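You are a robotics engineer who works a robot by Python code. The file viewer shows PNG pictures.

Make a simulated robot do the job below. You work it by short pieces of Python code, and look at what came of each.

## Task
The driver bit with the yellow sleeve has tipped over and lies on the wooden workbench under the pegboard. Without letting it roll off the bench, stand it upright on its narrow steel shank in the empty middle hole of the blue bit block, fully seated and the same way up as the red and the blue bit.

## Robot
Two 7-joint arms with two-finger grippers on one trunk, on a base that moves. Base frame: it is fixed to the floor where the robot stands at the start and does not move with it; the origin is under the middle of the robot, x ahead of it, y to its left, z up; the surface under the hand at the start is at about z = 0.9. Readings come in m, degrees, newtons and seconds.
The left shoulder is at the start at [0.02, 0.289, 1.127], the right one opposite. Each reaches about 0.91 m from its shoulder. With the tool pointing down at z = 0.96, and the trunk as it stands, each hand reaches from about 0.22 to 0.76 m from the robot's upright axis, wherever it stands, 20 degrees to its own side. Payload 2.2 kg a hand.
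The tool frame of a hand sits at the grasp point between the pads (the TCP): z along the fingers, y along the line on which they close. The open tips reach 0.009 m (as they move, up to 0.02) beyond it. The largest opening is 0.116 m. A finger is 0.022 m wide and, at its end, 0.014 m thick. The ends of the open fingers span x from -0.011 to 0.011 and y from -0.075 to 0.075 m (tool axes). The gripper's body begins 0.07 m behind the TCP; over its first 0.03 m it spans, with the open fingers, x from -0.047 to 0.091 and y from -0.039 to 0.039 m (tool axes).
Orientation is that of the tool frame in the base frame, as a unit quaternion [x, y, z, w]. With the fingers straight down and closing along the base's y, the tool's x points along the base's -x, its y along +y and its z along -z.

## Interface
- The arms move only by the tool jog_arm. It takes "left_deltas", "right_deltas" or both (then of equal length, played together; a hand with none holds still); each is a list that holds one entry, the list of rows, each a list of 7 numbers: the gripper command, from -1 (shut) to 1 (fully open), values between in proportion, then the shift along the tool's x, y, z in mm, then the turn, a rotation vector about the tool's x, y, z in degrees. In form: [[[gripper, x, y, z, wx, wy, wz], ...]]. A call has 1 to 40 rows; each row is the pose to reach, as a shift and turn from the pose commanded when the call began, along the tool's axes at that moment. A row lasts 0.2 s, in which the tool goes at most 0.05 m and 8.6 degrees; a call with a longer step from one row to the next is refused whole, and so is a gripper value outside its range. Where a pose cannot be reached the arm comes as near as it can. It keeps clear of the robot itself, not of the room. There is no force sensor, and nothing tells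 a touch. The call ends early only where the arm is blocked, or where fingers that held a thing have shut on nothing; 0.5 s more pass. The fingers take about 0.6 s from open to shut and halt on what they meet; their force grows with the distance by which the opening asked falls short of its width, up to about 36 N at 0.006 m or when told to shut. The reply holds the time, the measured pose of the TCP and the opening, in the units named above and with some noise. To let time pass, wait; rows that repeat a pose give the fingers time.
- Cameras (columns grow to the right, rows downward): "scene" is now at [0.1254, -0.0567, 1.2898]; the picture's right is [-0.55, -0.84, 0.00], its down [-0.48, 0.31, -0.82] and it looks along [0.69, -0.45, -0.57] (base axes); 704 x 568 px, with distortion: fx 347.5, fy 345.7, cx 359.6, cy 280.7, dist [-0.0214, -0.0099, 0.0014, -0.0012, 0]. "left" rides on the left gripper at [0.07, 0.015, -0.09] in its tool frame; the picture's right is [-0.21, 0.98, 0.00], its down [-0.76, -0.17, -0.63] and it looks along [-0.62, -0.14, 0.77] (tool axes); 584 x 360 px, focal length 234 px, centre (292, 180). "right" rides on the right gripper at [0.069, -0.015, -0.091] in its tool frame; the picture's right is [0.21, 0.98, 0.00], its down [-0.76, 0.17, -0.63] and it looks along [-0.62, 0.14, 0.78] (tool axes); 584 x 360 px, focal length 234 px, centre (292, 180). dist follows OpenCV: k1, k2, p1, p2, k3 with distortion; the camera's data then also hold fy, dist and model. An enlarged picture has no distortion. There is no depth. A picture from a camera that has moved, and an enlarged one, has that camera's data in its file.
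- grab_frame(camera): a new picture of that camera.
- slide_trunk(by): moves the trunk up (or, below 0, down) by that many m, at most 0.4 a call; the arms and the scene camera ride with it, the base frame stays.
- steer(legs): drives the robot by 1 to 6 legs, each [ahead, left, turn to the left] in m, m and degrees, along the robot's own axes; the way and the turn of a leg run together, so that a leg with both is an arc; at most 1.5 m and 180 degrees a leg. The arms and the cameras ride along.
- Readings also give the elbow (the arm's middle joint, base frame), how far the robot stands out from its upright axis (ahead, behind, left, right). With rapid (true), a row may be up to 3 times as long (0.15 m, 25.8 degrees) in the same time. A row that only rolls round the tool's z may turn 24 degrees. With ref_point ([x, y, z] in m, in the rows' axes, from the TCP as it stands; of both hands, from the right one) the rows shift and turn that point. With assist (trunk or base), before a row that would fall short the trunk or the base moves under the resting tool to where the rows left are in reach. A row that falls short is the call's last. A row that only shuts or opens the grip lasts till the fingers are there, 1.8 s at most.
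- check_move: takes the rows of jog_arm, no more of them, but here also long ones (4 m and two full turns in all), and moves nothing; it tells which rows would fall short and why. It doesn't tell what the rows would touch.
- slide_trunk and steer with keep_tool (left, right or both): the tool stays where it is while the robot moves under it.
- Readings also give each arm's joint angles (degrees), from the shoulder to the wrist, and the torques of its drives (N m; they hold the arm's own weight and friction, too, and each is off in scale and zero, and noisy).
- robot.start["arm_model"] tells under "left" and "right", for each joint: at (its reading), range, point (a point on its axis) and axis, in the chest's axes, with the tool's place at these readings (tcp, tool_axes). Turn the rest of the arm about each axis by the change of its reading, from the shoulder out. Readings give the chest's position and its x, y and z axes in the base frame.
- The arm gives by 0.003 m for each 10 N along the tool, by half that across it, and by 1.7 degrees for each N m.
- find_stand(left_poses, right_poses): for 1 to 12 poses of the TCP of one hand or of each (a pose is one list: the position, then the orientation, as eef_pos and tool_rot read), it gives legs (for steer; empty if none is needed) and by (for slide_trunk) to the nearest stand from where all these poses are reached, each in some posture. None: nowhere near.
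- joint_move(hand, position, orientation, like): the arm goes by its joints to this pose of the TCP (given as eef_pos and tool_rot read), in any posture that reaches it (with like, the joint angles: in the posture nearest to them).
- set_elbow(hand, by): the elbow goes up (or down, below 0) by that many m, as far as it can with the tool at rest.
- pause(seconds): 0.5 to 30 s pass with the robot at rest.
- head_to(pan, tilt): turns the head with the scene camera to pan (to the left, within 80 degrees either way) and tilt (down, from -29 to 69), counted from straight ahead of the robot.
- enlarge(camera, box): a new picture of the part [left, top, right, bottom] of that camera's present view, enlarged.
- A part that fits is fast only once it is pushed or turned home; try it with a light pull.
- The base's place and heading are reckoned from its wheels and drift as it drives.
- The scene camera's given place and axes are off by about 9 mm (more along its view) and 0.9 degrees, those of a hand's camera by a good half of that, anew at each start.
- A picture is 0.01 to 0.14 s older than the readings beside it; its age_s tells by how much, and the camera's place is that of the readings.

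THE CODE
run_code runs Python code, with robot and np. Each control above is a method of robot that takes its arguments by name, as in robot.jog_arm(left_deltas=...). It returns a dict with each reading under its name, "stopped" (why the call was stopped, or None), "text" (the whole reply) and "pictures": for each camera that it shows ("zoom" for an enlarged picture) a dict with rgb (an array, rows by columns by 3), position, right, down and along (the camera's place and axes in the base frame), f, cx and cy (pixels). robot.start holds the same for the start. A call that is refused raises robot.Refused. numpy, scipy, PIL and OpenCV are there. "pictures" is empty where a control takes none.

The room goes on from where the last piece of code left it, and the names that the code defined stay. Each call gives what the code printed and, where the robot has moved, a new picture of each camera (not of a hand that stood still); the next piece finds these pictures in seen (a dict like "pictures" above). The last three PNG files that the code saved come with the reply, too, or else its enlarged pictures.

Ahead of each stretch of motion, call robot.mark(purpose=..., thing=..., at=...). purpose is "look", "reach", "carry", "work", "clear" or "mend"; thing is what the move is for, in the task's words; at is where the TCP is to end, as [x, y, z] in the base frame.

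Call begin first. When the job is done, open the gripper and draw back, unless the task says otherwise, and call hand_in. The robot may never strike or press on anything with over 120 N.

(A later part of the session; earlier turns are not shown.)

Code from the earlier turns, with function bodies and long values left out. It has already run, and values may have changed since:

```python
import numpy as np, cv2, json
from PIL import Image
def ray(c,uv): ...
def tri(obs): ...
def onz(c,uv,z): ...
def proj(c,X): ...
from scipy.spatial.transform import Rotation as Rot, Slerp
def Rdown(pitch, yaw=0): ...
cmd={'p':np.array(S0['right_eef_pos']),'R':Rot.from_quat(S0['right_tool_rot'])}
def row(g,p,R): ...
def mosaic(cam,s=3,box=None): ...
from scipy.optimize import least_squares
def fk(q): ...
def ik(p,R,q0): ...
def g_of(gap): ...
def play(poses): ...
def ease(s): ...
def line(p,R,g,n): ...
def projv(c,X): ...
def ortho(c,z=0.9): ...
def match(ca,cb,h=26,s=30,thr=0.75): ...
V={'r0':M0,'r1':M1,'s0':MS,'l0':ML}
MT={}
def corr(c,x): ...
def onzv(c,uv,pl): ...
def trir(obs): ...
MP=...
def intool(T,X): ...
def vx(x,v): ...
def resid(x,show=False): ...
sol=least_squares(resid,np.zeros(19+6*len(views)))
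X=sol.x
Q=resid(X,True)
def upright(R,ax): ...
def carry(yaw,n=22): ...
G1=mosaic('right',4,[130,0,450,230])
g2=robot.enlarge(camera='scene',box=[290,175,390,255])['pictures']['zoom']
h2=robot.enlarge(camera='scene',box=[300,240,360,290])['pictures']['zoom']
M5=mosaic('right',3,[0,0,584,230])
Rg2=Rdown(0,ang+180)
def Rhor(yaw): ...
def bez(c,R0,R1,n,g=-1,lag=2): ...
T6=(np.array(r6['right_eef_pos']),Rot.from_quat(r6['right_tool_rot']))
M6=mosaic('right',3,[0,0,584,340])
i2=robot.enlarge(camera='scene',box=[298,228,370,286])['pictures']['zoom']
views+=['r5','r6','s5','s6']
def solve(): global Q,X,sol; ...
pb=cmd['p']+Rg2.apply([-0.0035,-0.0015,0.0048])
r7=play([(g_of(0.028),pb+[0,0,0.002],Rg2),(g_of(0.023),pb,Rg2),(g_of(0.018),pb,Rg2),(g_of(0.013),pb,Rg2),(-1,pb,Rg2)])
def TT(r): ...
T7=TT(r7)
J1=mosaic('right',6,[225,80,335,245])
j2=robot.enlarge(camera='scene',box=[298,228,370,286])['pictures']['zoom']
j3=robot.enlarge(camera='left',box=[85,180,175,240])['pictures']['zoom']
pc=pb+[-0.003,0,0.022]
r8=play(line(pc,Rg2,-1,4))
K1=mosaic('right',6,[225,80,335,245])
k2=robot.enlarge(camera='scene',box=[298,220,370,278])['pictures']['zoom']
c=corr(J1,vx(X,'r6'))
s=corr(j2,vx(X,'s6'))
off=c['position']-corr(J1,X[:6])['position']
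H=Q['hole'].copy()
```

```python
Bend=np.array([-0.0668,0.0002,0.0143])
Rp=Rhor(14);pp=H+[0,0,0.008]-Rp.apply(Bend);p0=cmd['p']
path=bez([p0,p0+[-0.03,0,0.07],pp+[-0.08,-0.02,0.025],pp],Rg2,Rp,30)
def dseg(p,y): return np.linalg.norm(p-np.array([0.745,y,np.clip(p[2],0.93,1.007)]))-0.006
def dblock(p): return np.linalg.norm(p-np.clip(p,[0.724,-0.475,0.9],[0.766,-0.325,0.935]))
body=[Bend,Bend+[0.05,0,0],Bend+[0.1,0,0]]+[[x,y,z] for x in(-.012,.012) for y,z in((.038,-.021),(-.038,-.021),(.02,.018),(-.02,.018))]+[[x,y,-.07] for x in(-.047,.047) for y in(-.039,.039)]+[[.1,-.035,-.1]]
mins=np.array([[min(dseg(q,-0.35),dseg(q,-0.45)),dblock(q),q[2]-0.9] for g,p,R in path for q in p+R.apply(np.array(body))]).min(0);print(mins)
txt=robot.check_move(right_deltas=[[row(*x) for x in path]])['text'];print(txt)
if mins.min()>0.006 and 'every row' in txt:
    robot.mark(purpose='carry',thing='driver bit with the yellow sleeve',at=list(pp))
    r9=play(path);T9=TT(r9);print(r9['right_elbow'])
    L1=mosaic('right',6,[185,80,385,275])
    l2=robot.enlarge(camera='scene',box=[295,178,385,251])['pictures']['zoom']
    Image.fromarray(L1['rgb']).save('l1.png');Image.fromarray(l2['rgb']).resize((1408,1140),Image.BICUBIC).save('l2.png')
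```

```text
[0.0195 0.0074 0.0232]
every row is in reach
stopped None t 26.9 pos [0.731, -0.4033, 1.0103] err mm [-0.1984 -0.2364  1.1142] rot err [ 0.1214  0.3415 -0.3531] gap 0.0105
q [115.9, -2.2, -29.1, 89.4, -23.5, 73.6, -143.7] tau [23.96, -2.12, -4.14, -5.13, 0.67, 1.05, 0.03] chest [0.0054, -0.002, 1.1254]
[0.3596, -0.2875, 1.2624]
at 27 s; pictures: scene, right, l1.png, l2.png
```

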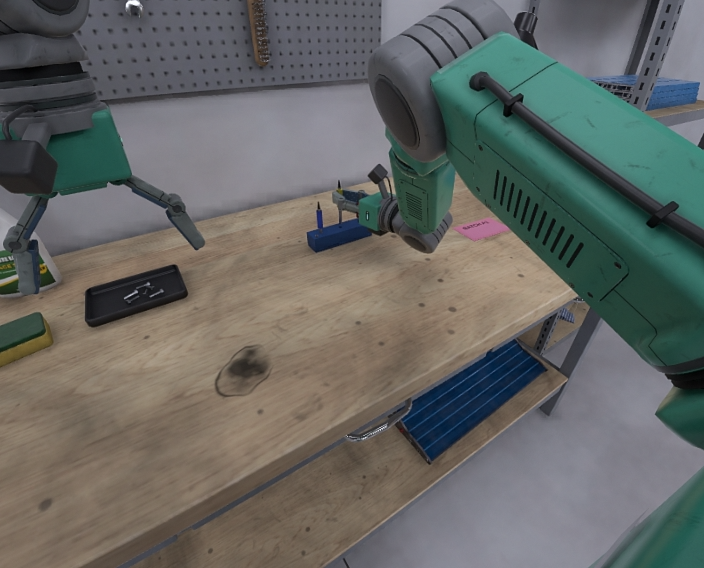

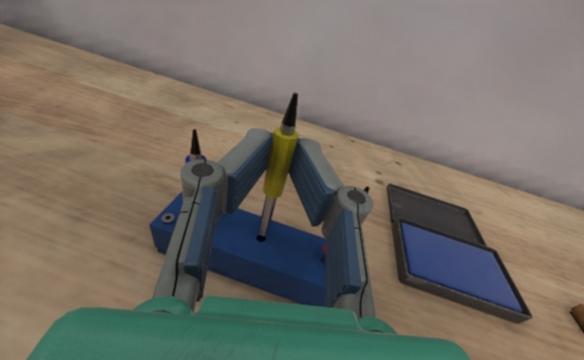

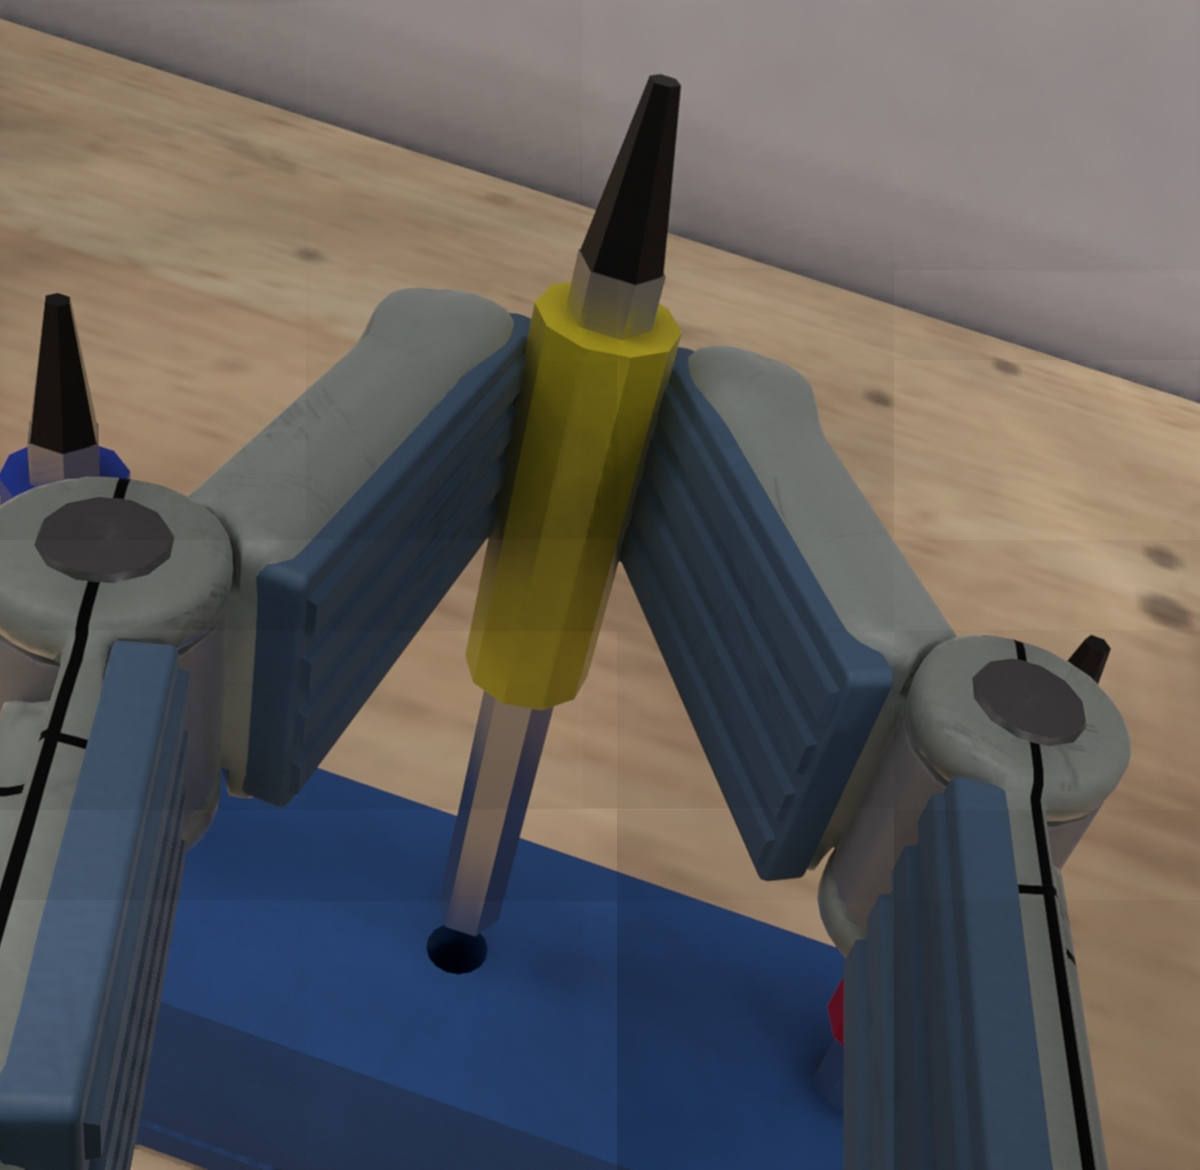

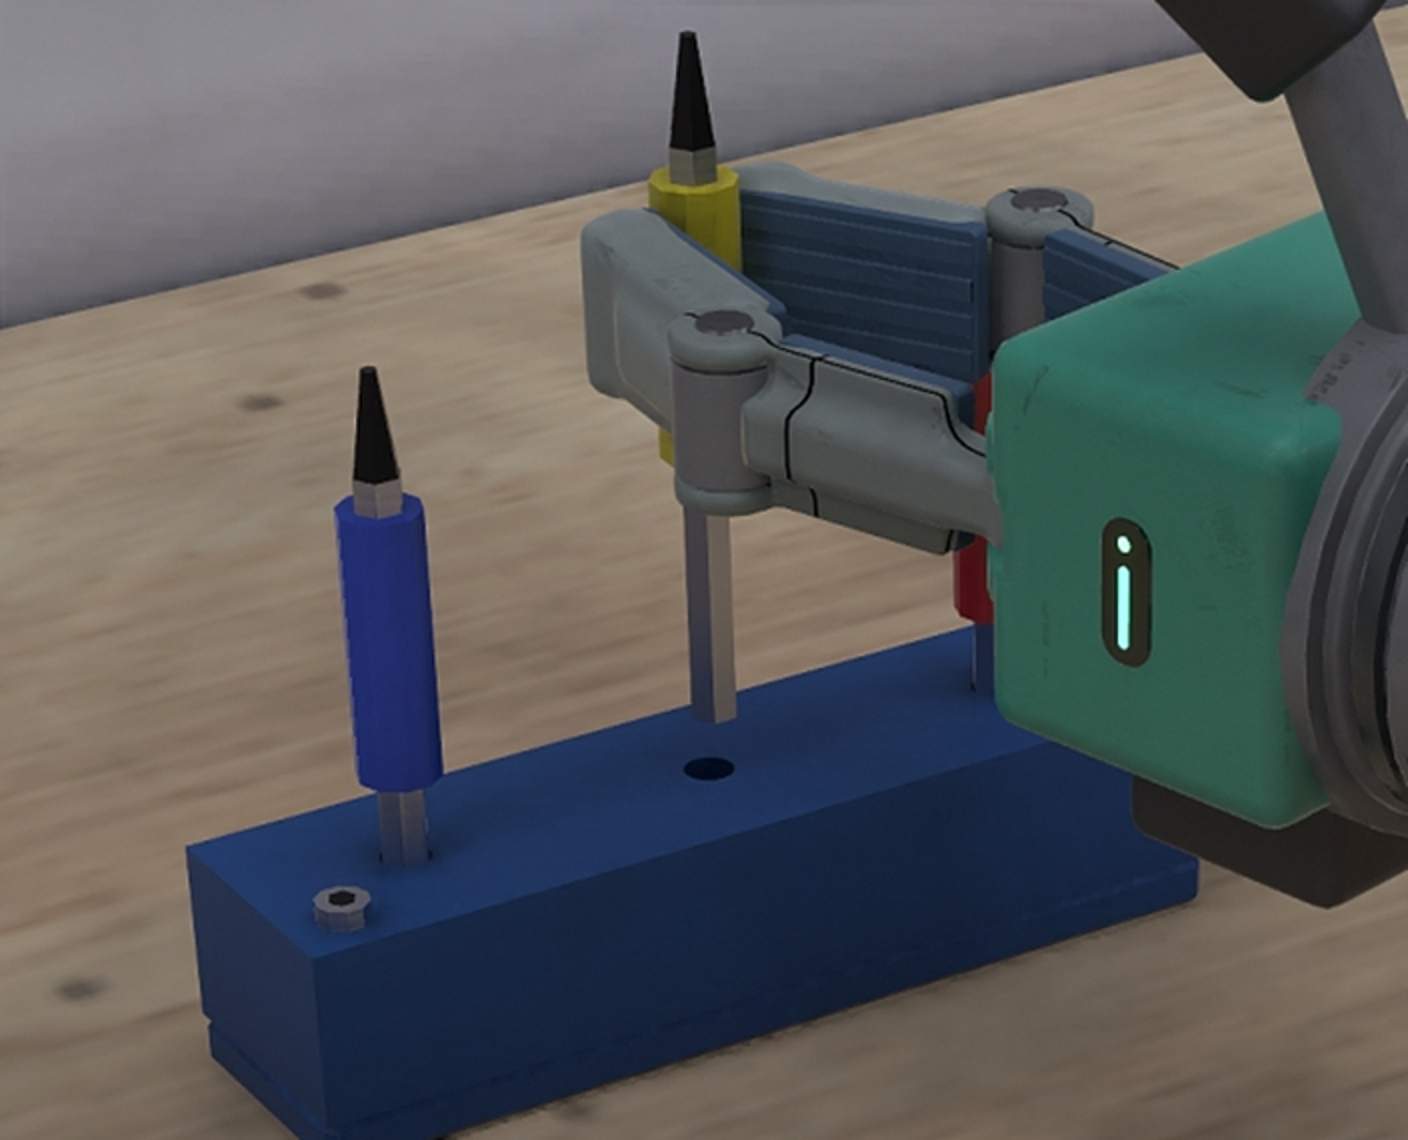

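```python
def fine(cam,box,ctr,half,k,n=3,gam=0.6):
    zs=[robot.enlarge(camera=cam,box=box)['pictures']['zoom'] for _ in range(n)]
    z=dict(zs[0]);im=np.mean([a['rgb'].astype(np.float32) for a in zs],0)
    u,v=np.round(projv(corr(z,X[:6] if cam=='right' else X[6:12]),ctr)).astype(int)
    x0,y0=u-half,v-half
    im=cv2.resize(im[y0:y0+2*half,x0:x0+2*half],None,fx=k,fy=k,interpolation=cv2.INTER_CUBIC)
    z.update(rgb=(255*(im.clip(0,255)/255)**gam).astype(np.uint8),f=z['f']*k,cx=(z['cx']-x0)*k,cy=(z['cy']-y0)*k);return z
def both():
    a=fine('right',[214,205,311,265],H+[0,0,0.003],70,6);b=fine('scene',[310,203,368,250],H+[0,0,0.004],52,8)
    Image.fromarray(a['rgb']).save('fa.png');Image.fromarray(b['rgb']).save('fb.png');return a,b
fa,fb=both()
```

```text
at 27 s; pictures: fa.png, fb.png
```

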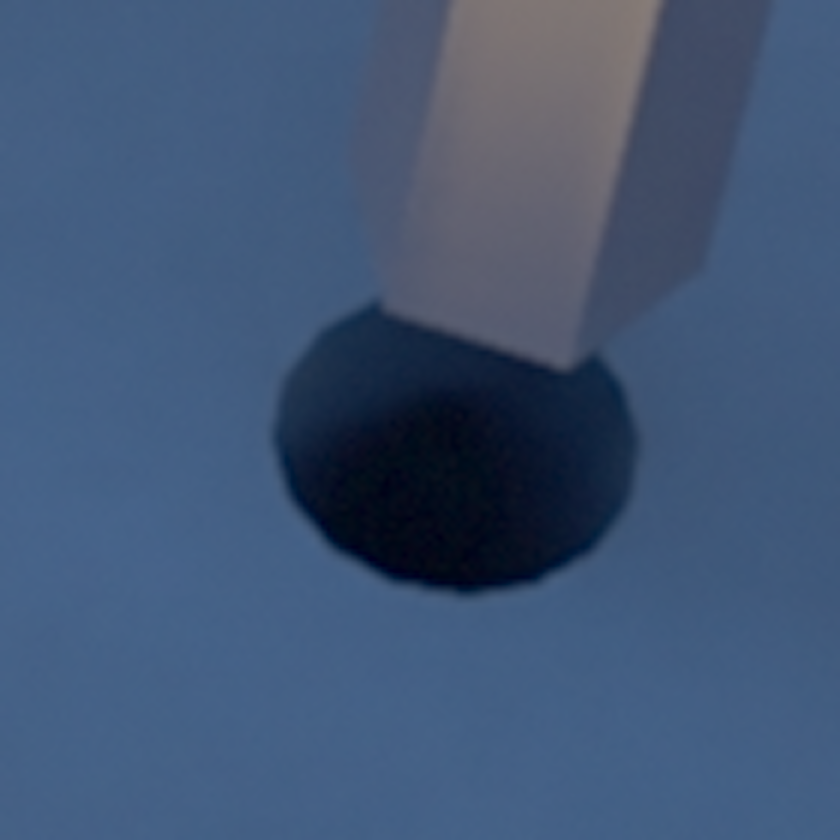

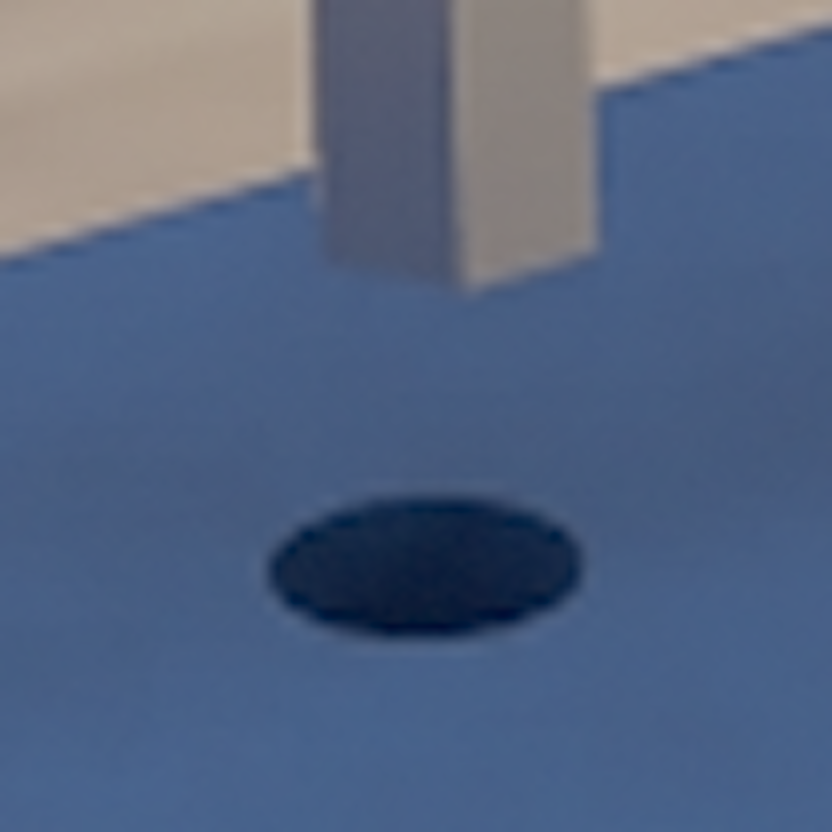

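```python
def anchored(c,x,uv):
    c=corr(c,x);p,d=ray(c,uv);e=(H-p)-d*((H-p)@d);c['position']=c['position']+e;return c,e
ca,ea=anchored(fa,X[:6],(456,438));cb,eb=anchored(fb,X[6:12],(426,567));print(ea*1000,eb*1000)
def hexv(x,ks): return np.array([H+x[:3]/1000+x[3]/1000*np.array([np.cos(np.radians(x[4]+60*k)),np.sin(np.radians(x[4]+60*k)),0]) for k in ks])
ua=np.array([(345,160),(381,308),(570,372),(704,268)]);ub=np.array([(326,260),(467,294),(601,250)])
f=lambda x:np.r_[((projv(ca,hexv(x,[0,1,2,3]))-ua)*np.array([.4,1,1,1])[:,None]).ravel(),(projv(cb,hexv(x,[0,1,2]))-ub).ravel()]
s_=least_squares(f,[0,0,9,3.5,100]);print(s_.x,s_.fun.round(0),4*np.sqrt(np.diag(np.linalg.inv(s_.jac.T@s_.jac))))
E=H+s_.x[:3]/1000
print('hole dia',np.linalg.norm(onz(ca,(274,430),H[2])-onz(ca,(637,446),H[2])),np.linalg.norm(onz(cb,(267,571),H[2])-onz(cb,(585,564),H[2])))
cL=corr(L1,X[:6]);cL['position']=cL['position']+ea;cl=corr(l2,X[6:12]);cl['position']=cl['position']+eb
tip,e=trir([(cL,(664.5,81)),(cl,(343.5,17))]);print(tip,e,(tip-E)*1000)
bt,e=trir([(cL,(57.5,298)),(cl,(183.5,184.5))]);print('blue tip',bt,e,Q['btip'])
print('end in tool',intool(T9,E-ea),'tip in tool',intool(T9,tip-ea),'tool x',T9[1].apply([1,0,0]))
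print('red',projv(cL,Q['rtip']),'blue',projv(cL,Q['btip']),projv(cl,Q['btip'])*2)
```

```text
[-1.419   0.6179 -0.9567] [-0.0416  0.0258 -0.0984]
[-1.2929 -0.5177  9.332   3.72   92.5788] [-1. -1.  3.  4. -3. -2.  1.  2. -2.  2. -1. -3. -1. -1.] [0.0773 0.0518 0.0783 0.0446 0.8499]
hole dia 0.007419041732807993 0.007471226194068592
[ 0.744  -0.4005  1.0433] [-0.0177  0.1532  0.0177 -0.0709 -0.1373  0.0148] [ 0.2007 -0.145  99.5837]
blue tip [ 0.7451 -0.3499  1.0071] [-0.0467  0.0825  0.0086 -0.0262 -0.0856  0.0323] [ 0.745  -0.3499  1.0072]
end in tool [-0.0655  0.0013  0.0148] tip in tool [0.034  0.0011 0.0144] tool x [ 0.006  -0.0021  1.    ]
red [1098.92    642.7668] blue [ 56.5322 296.4897] [367.646  369.2589]
at 27 s; pictures: none, as the robot has not moved
```

```python
pm=cmd['p']+np.array([1.29,0.52,-8.0])/1000
robot.mark(purpose='carry',thing='driver bit with the yellow sleeve',at=list(pm))
r10=play(line(pm,Rp,-1,4));T10=TT(r10)
fa,fb=both()
```

```text
stopped None t 28.0 pos [0.7338, -0.4037, 1.0015] err mm [ 1.3116 -1.1564  0.3142] rot err [ 0.1214  0.3416 -0.514 ] gap 0.0105
q [114.7, -2.1, -28.9, 88.5, -23.0, 73.7, -144.0] tau [24.77, -1.18, -3.82, -5.11, 0.72, 1.16, -0.05] chest [0.0054, -0.002, 1.1254]
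at 28 s; pictures: scene, right, fa.png, fb.png
```

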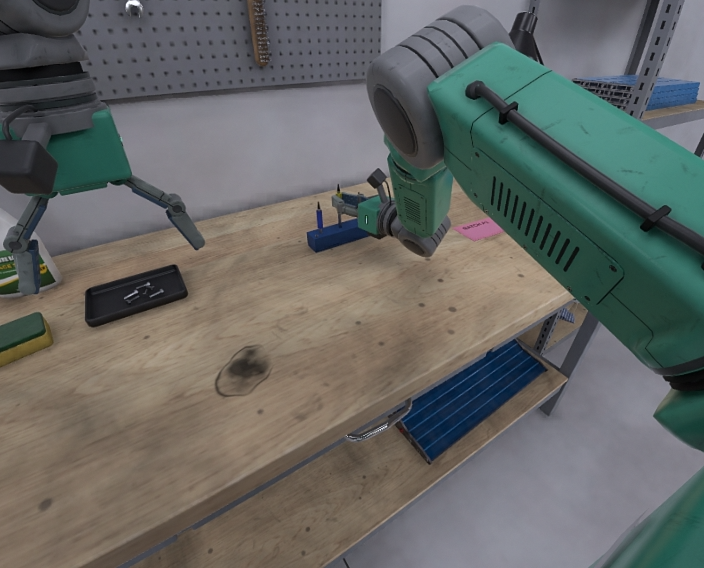

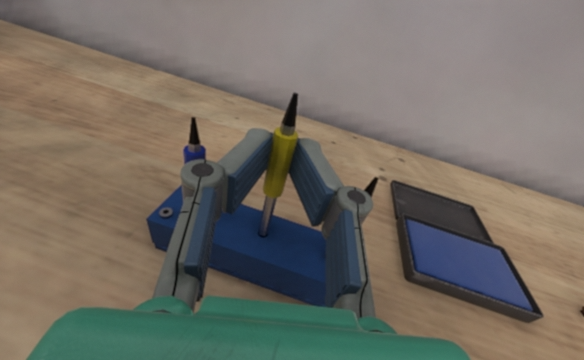

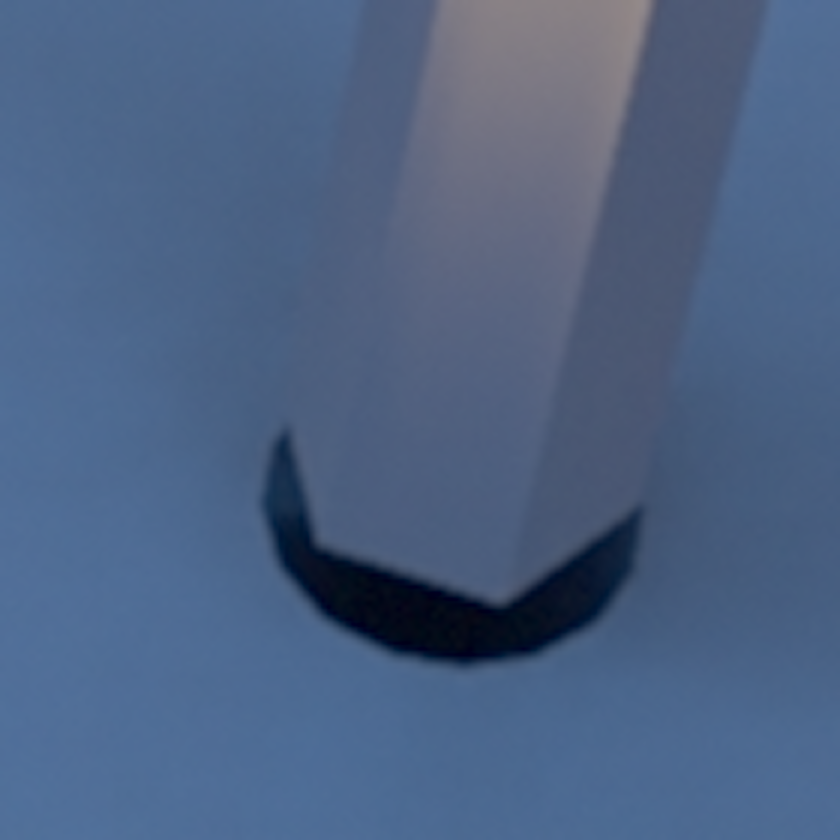

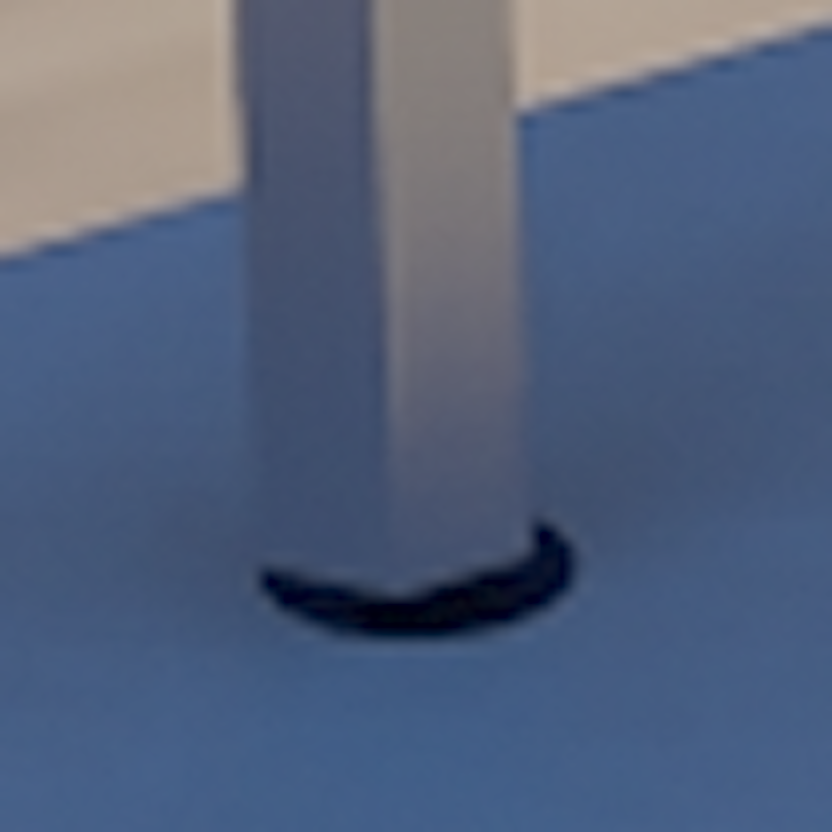

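```python
def offs(ha,hb,ua,ub):
    ca,ea=anchored(fa,X[:6],ha);cb,eb=anchored(fb,X[6:12],hb)
    f=lambda x:np.r_[(projv(ca,hexv(x,[0,1,2,3]))-np.array(ua)).ravel(),(projv(cb,hexv(x,[0,1,2]))-np.array(ub)).ravel()]
    s_=least_squares(f,[0,0,1,3.7,92]);print(ea*1000,s_.x,s_.fun.round(0));return s_.x[:3],ea
o,ea=offs((452,508),(419,567),[(279,398),(315,543),(504,607),(639,503)],[(255,563),(396,597),(532,553)])
print(intool(T10,H+o/1000-ea))
```

```text
[-0.403   0.8903 -0.2026] [ 0.7592  0.2669  0.8486  3.7162 92.3662] [-2. -7.  2.  3. -3. -3.  0.  1.  3.  4.  3. -1.  0.  1.]
[-0.066  -0.      0.0133]
at 28 s; pictures: none, as the robot has not moved
```

```python
p0=cmd['p'].copy();d=np.array([-0.76,-0.27,0])/1000
robot.mark(purpose='work',thing='driver bit with the yellow sleeve',at=list(p0+d-[0,0,0.0028]))
r11=play([(-1,p0+d,Rp),(-1,p0+d-[0,0,0.0002],Rp),(-1,p0+d-[0,0,0.0008],Rp),(-1,p0+d-[0,0,0.0018],Rp),(-1,p0+d-[0,0,0.0028],Rp)]);T11=TT(r11)
fa,fb=both()
```

```text
stopped None t 29.2 pos [0.7309, -0.4041, 1.0006] err mm [-0.8284 -1.2864  2.2142] rot err [ 0.1411  0.1806 -0.1922] gap 0.0105
q [114.6, -2.1, -28.9, 88.7, -22.9, 74.1, -144.2] tau [23.12, -1.88, -3.21, -4.27, 0.59, 0.97, -0.09] chest [0.0052, -0.002, 1.1254]
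at 29 s; pictures: scene, right, fa.png, fb.png
```

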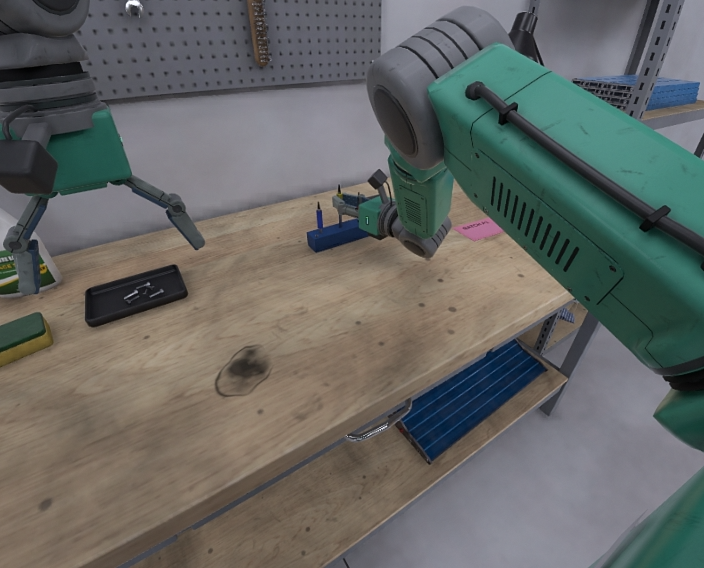

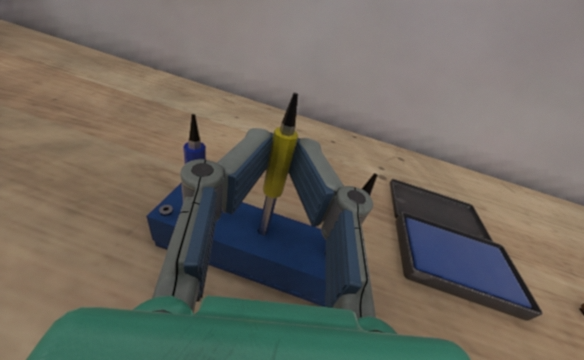

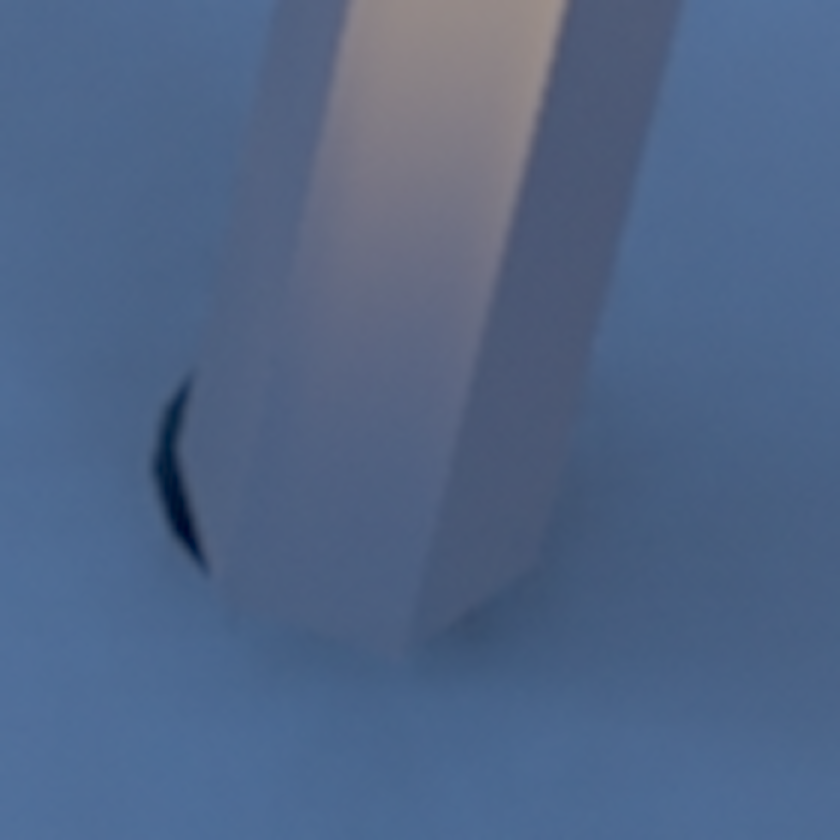

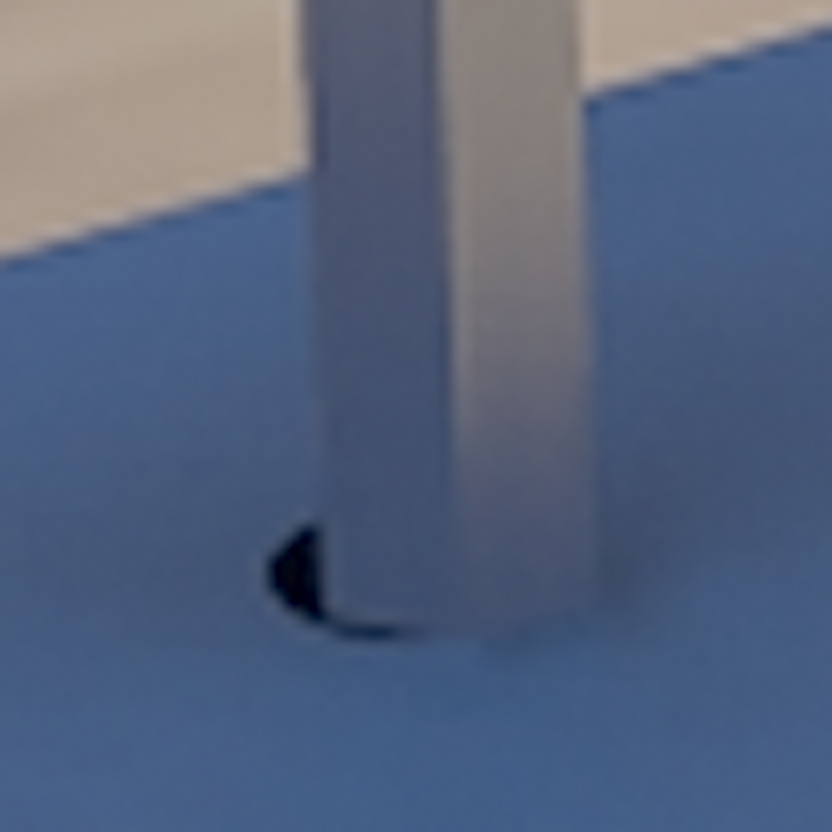

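```python
o,ea=offs((342,475),(426,567),[(177,448),(213,593),(402,657),(537,553)],[(325,607),(466,641),(602,597)])
p0=cmd['p'].copy();d=np.array([-o[0],-o[1],-0.7])/1000
robot.mark(purpose='work',thing='driver bit with the yellow sleeve',at=list(p0+d))
r12=play([(-1,p0+d*s,Rp) for s in (.25,.5,.75,1)]);T12=TT(r12)
fa,fb=both()
```

```text
[-0.1709 -1.3187 -0.293 ] [-0.5823 -0.4879  0.1402  3.7131 92.7648] [-2. -2.  4.  7. -1. -0.  1.  3. -2.  1. -2. -4. -5. -2.]
stopped None t 30.0 pos [0.7316, -0.403, 1.0001] err mm [-0.7107 -0.6742  2.4142] rot err [-0.0804 -0.0099 -0.2726] gap 0.0105
q [114.4, -2.1, -28.9, 88.4, -22.7, 74.0, -144.3] tau [20.87, -1.07, -3.07, -3.67, 0.16, 0.47, 0.01] chest [0.0041, -0.0017, 1.1273]
at 30 s; pictures: scene, right, fa.png, fb.png
```

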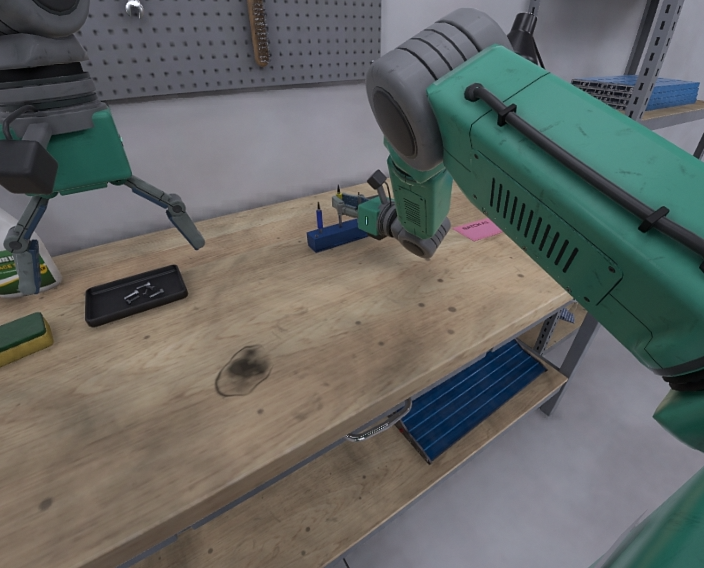

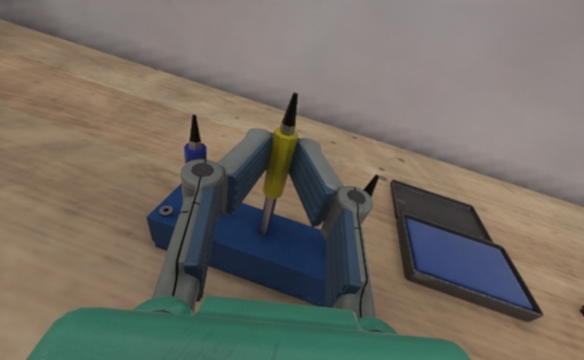

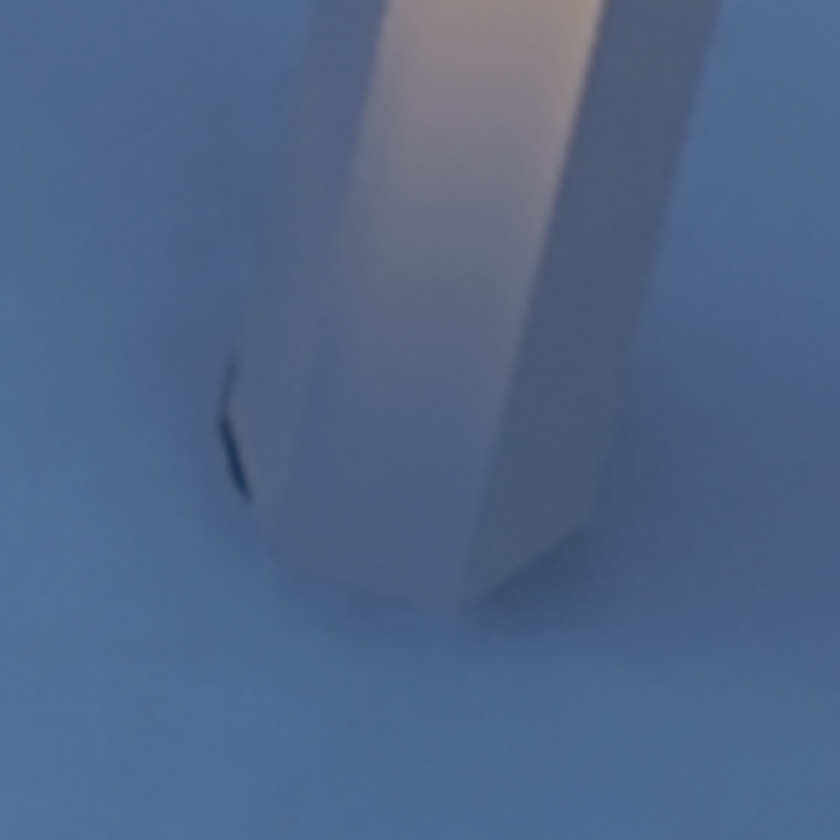

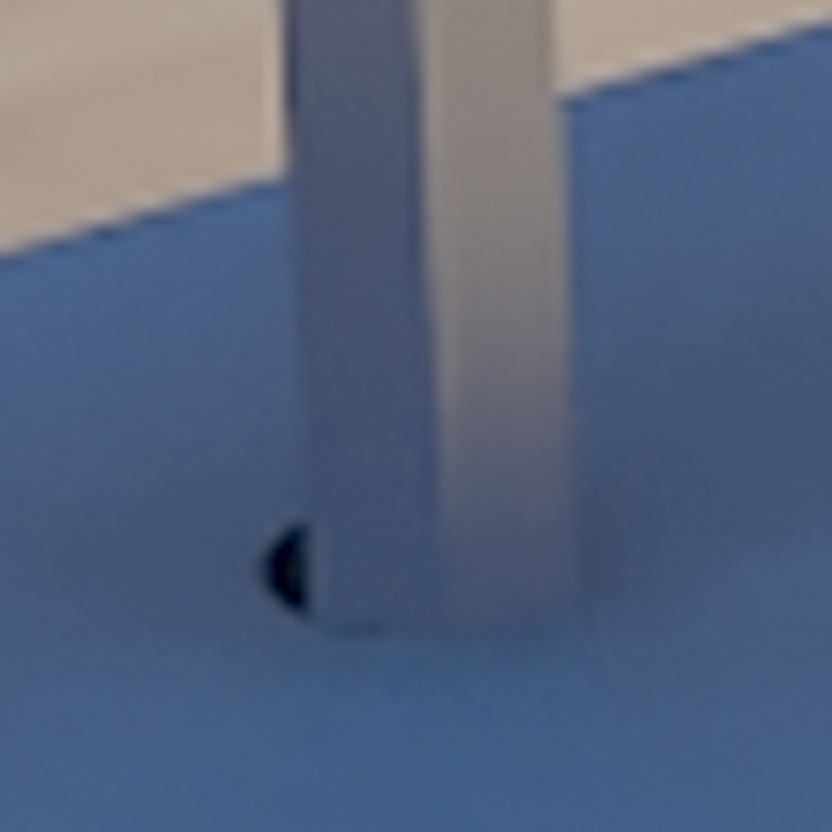

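```python
o,ea=offs((407,425),(420,564),[(229,410),(265,555),(454,619),(589,515)],[(311,609),(452,643),(588,599)])
p0=cmd['p'].copy();d=np.array([1.2,0.3,0.5])/1000
robot.mark(purpose='work',thing='driver bit with the yellow sleeve',at=list(p0+d))
r13=play([(-1,p0+d*s,Rp) for s in (.25,.5,.75,1)]);T13=TT(r13)
fa,fb=both()
```

```text
[-1.2997 -0.4697 -1.0599] [-0.8126 -0.3021  0.0645  3.7305 92.3715] [-2. -8.  2.  2. -3. -4. -0.  1.  3.  4.  4. -0.  1.  2.]
stopped None t 30.9 pos [0.7335, -0.4022, 1.0004] err mm [-0.0107 -0.1742  2.2142] rot err [-0.0198  0.1609 -0.3531] gap 0.0098
q [114.3, -2.1, -28.9, 88.2, -22.7, 73.8, -144.2] tau [21.16, -1.41, -2.95, -3.76, 0.14, 0.37, -0.05] chest [0.004, -0.0016, 1.1273]
at 31 s; pictures: scene, right, fa.png, fb.png
```

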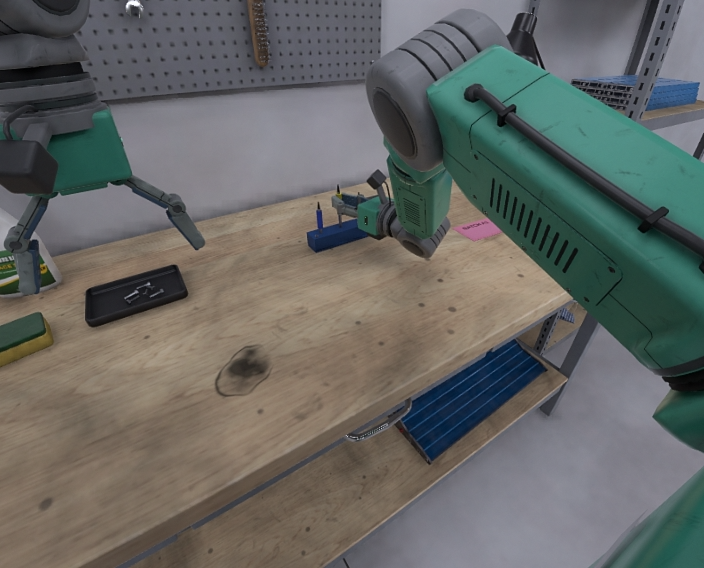

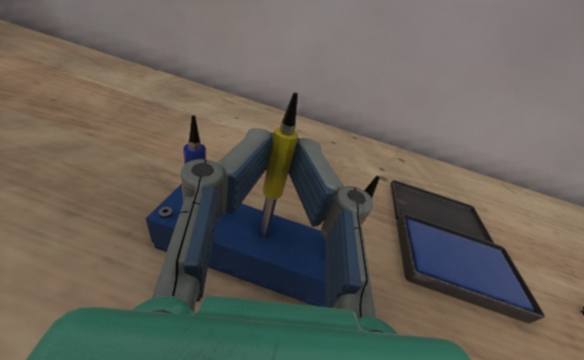

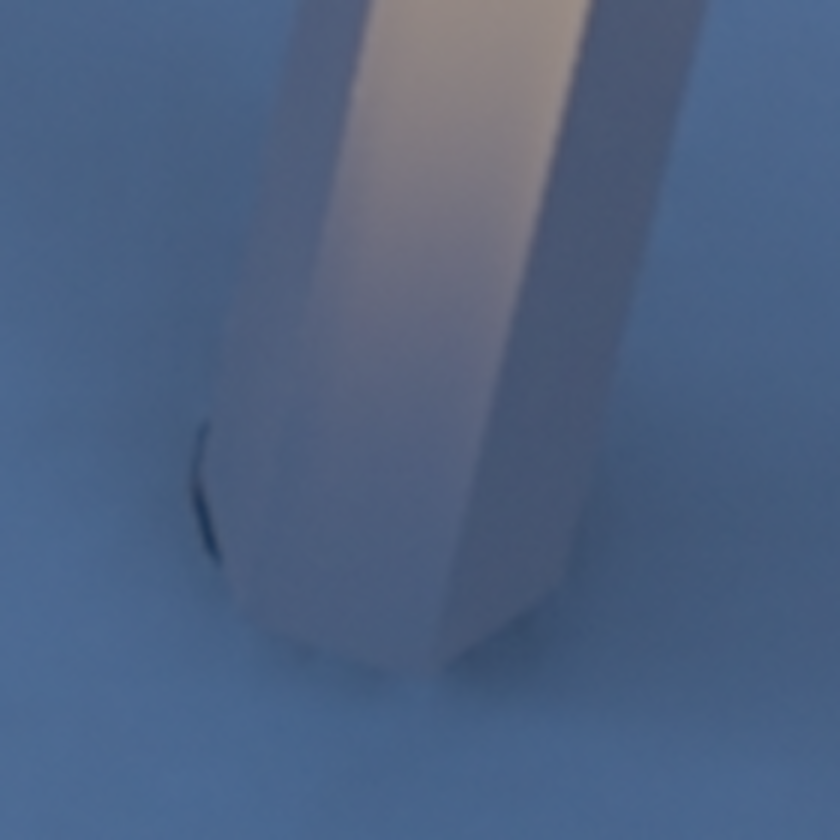

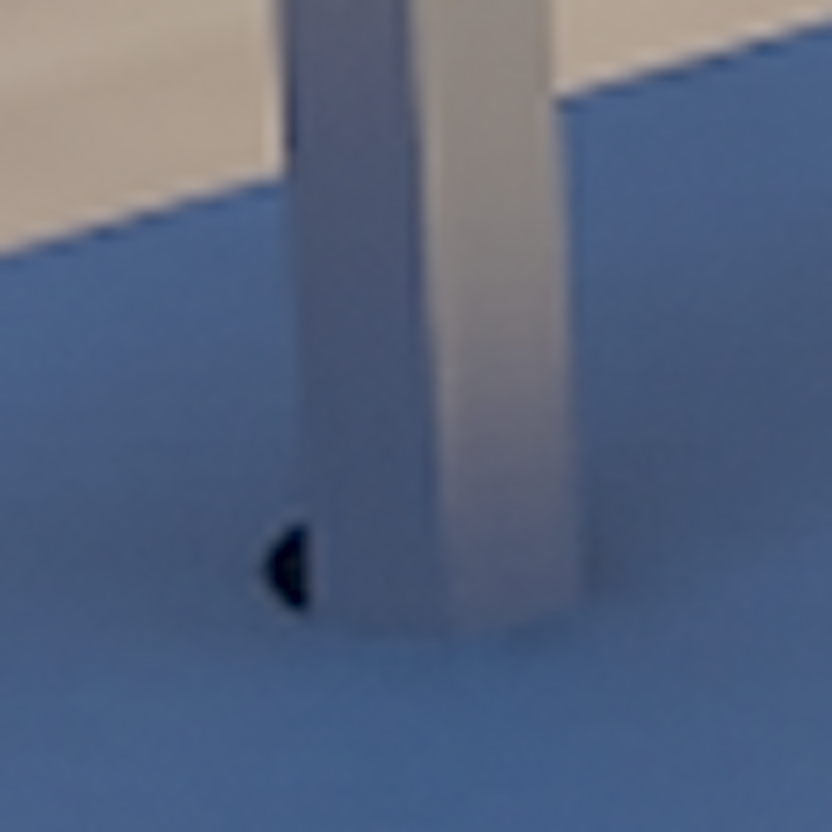

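```python
N1=mosaic('right',6,[185,80,385,275])
Image.fromarray(np.hstack([L1['rgb'][40:1000,380:760],N1['rgb'][40:1000,380:760]])).resize((1216,1536),Image.BICUBIC).save('n1.png')
# rectified view of the hole
gx=np.arange(-6,6,0.015)/1000
G=np.stack([H[0]-gx[:,None]+0*gx[None,:],H[1]-gx[None,:]+0*gx[:,None],np.full((len(gx),)*2,H[2])],-1)
outs=[]
for c in (cL,corr(G1,vx(X,'r5'))):
    uv=projv(c,G).astype(np.float32)-0.5
    outs.append(cv2.remap(c['rgb'],uv[...,0],uv[...,1],cv2.INTER_CUBIC))
Image.fromarray((np.hstack(outs)*1.8).clip(0,255).astype(np.uint8)).save('hole.png')
from scipy.ndimage import map_coordinates
def width(c,Pc,ch):
    v=Pc-c['position'];t=np.cross(v,[0,0,1]);t/=np.linalg.norm(t);s=np.arange(-8,8,0.02)
    uv=projv(c,Pc+s[:,None]*t/1000)-0.5;pr=map_coordinates(cv2.GaussianBlur(c['rgb'][...,ch].astype(float),(0,0),1),[uv[:,1],uv[:,0]],order=3);g=np.abs(np.gradient(pr))
    return [round(s[i],2) for i in range(1,len(s)-1) if g[i]>g[i-1] and g[i]>g[i+1] and g[i]>0.3*g.max()]
for h in (0.028,0.031,0.045): print(h,width(cL,E+[0,0,h],0))
```

```text
0.028 [np.float64(-3.56), np.float64(-2.2), np.float64(1.62), np.float64(3.72)]
0.031 [np.float64(-3.54), np.float64(1.62), np.float64(3.72)]
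0.045 [np.float64(-6.08), np.float64(5.6), np.float64(6.26)]
at 31 s; pictures: n1.png, hole.png
```

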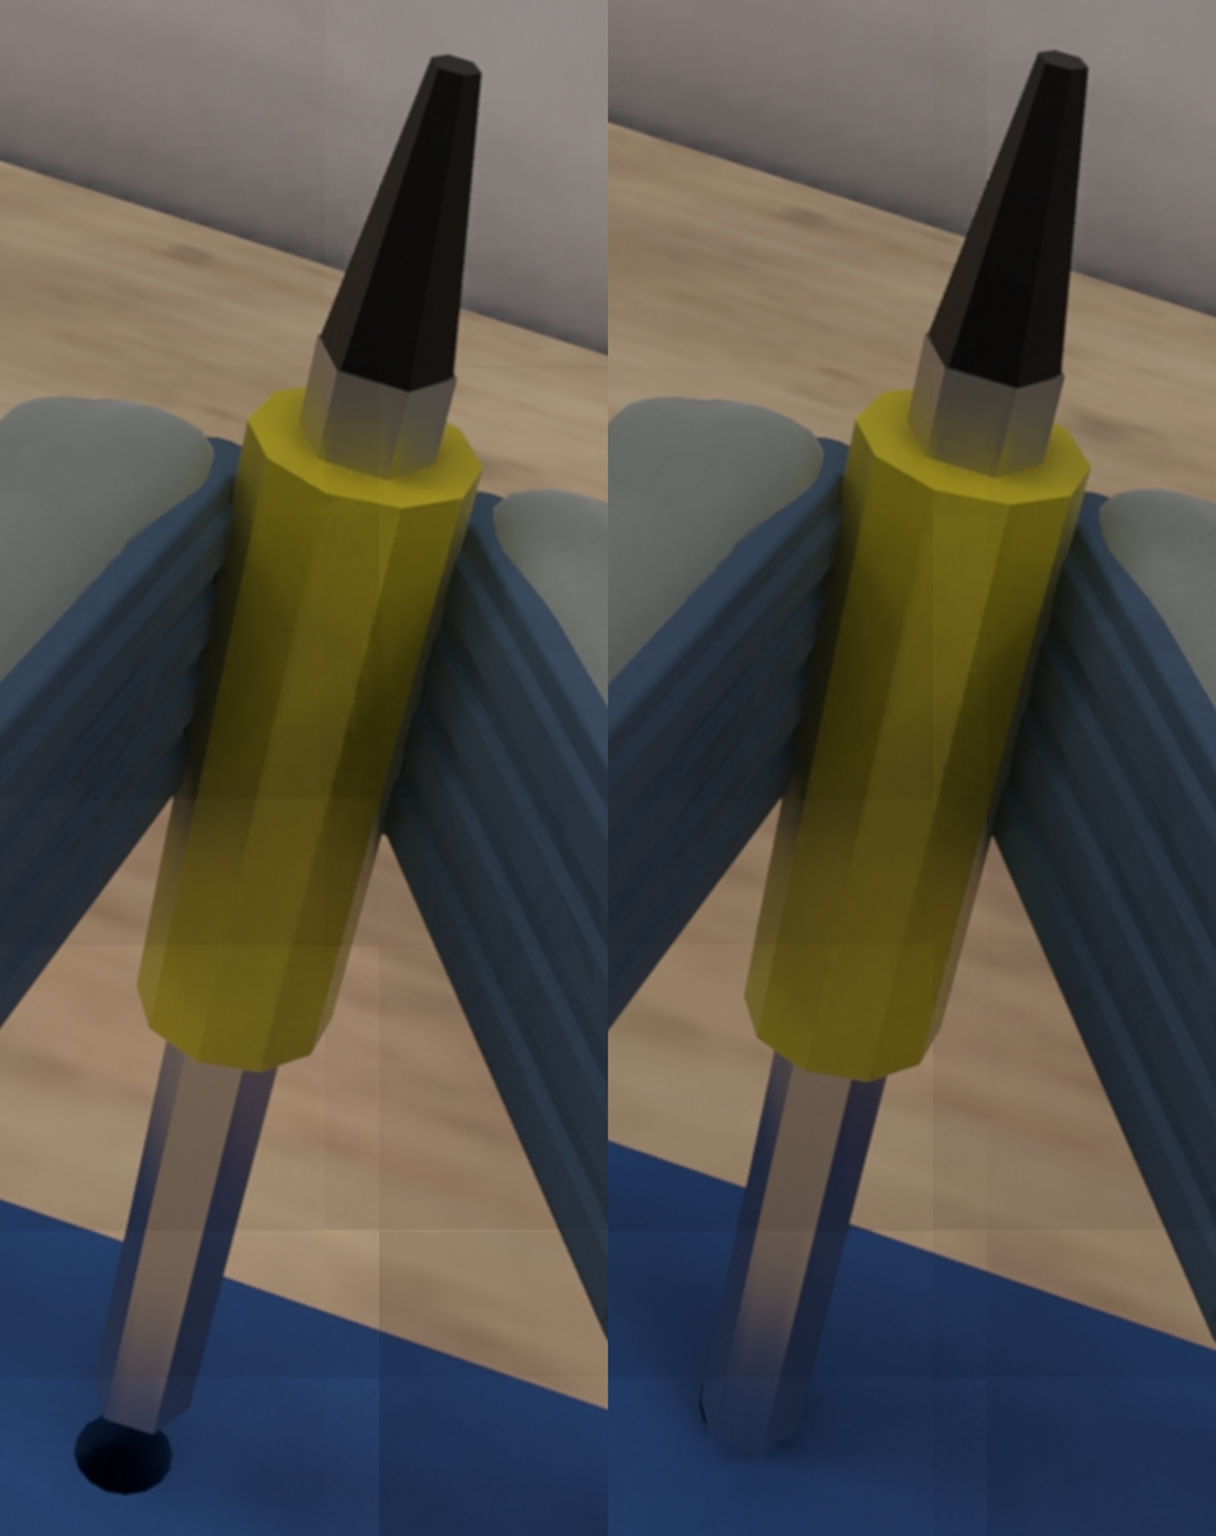

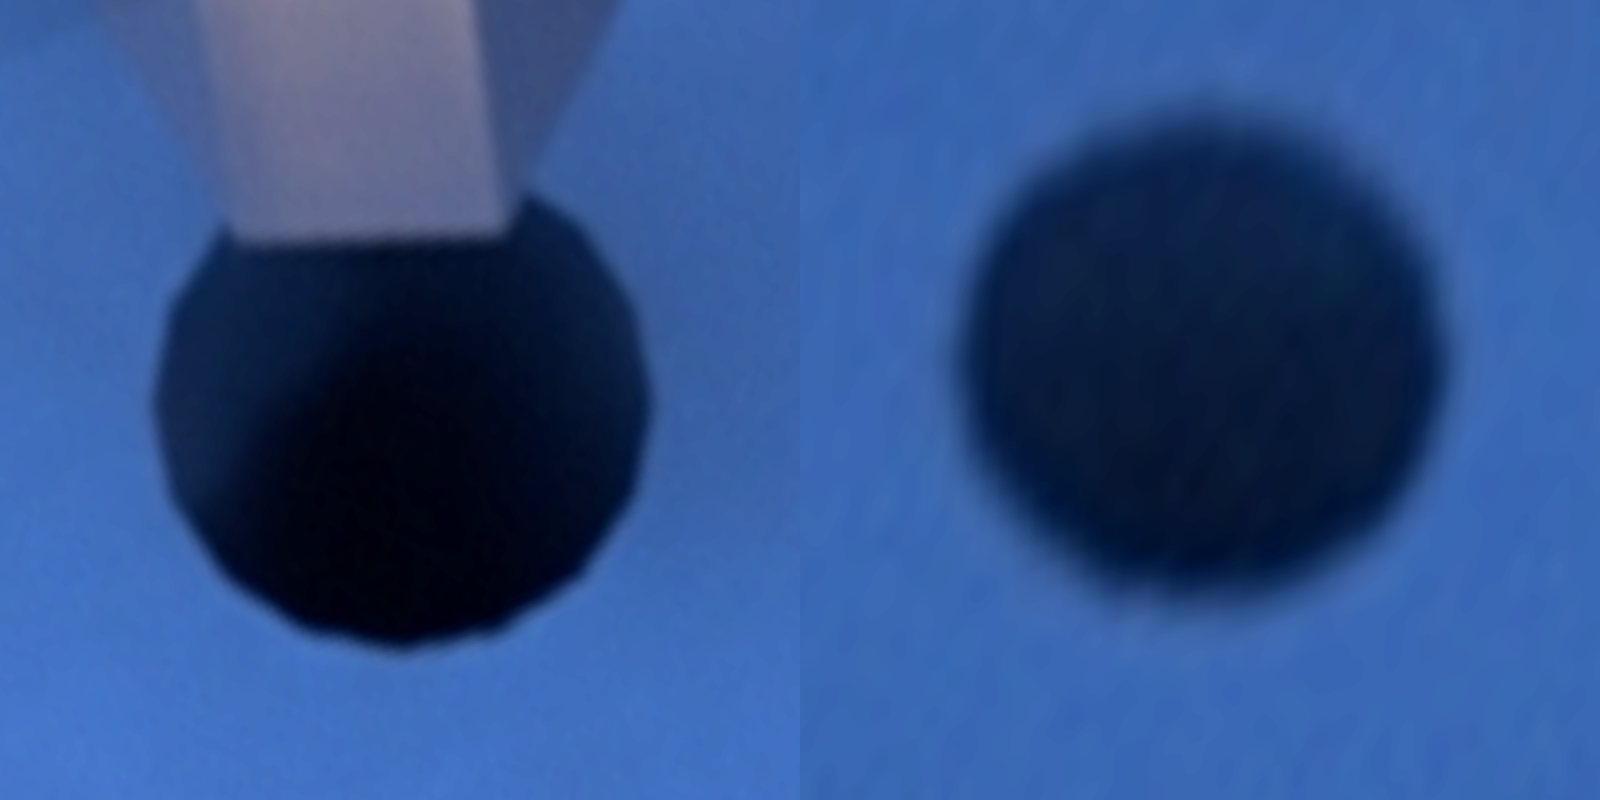

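```python
p0=cmd['p'].copy();d=np.array([-0.3,-0.1,2.6])/1000
robot.mark(purpose='mend',thing='driver bit with the yellow sleeve',at=list(p0+d))
r14=play([(-1,p0+d*s,Rp) for s in (.4,.8,1)]);T14=TT(r14)
N2=mosaic('right',6,[185,80,385,275])
n2=robot.enlarge(camera='scene',box=[295,178,385,251])['pictures']['zoom']
Image.fromarray(np.hstack([N2['rgb'][:1140,:760],cv2.resize(n2['rgb'],None,fx=2,fy=2,interpolation=cv2.INTER_CUBIC)[:,:900]])).save('n2.png')
fa,fb=both()
```

```text
stopped None t 31.6 pos [0.7334, -0.402, 1.0005] err mm [ 0.1893  0.1258 -0.2858] rot err [ 0.1213  0.3414 -0.1922] gap 0.0098
q [114.6, -2.2, -28.9, 88.5, -22.9, 73.7, -144.0] tau [24.85, -2.06, -3.76, -4.83, 0.64, 0.95, -0.04] chest [0.0065, -0.0017, 1.1257]
at 32 s; pictures: scene, right, n2.png, fa.png, fb.png
```

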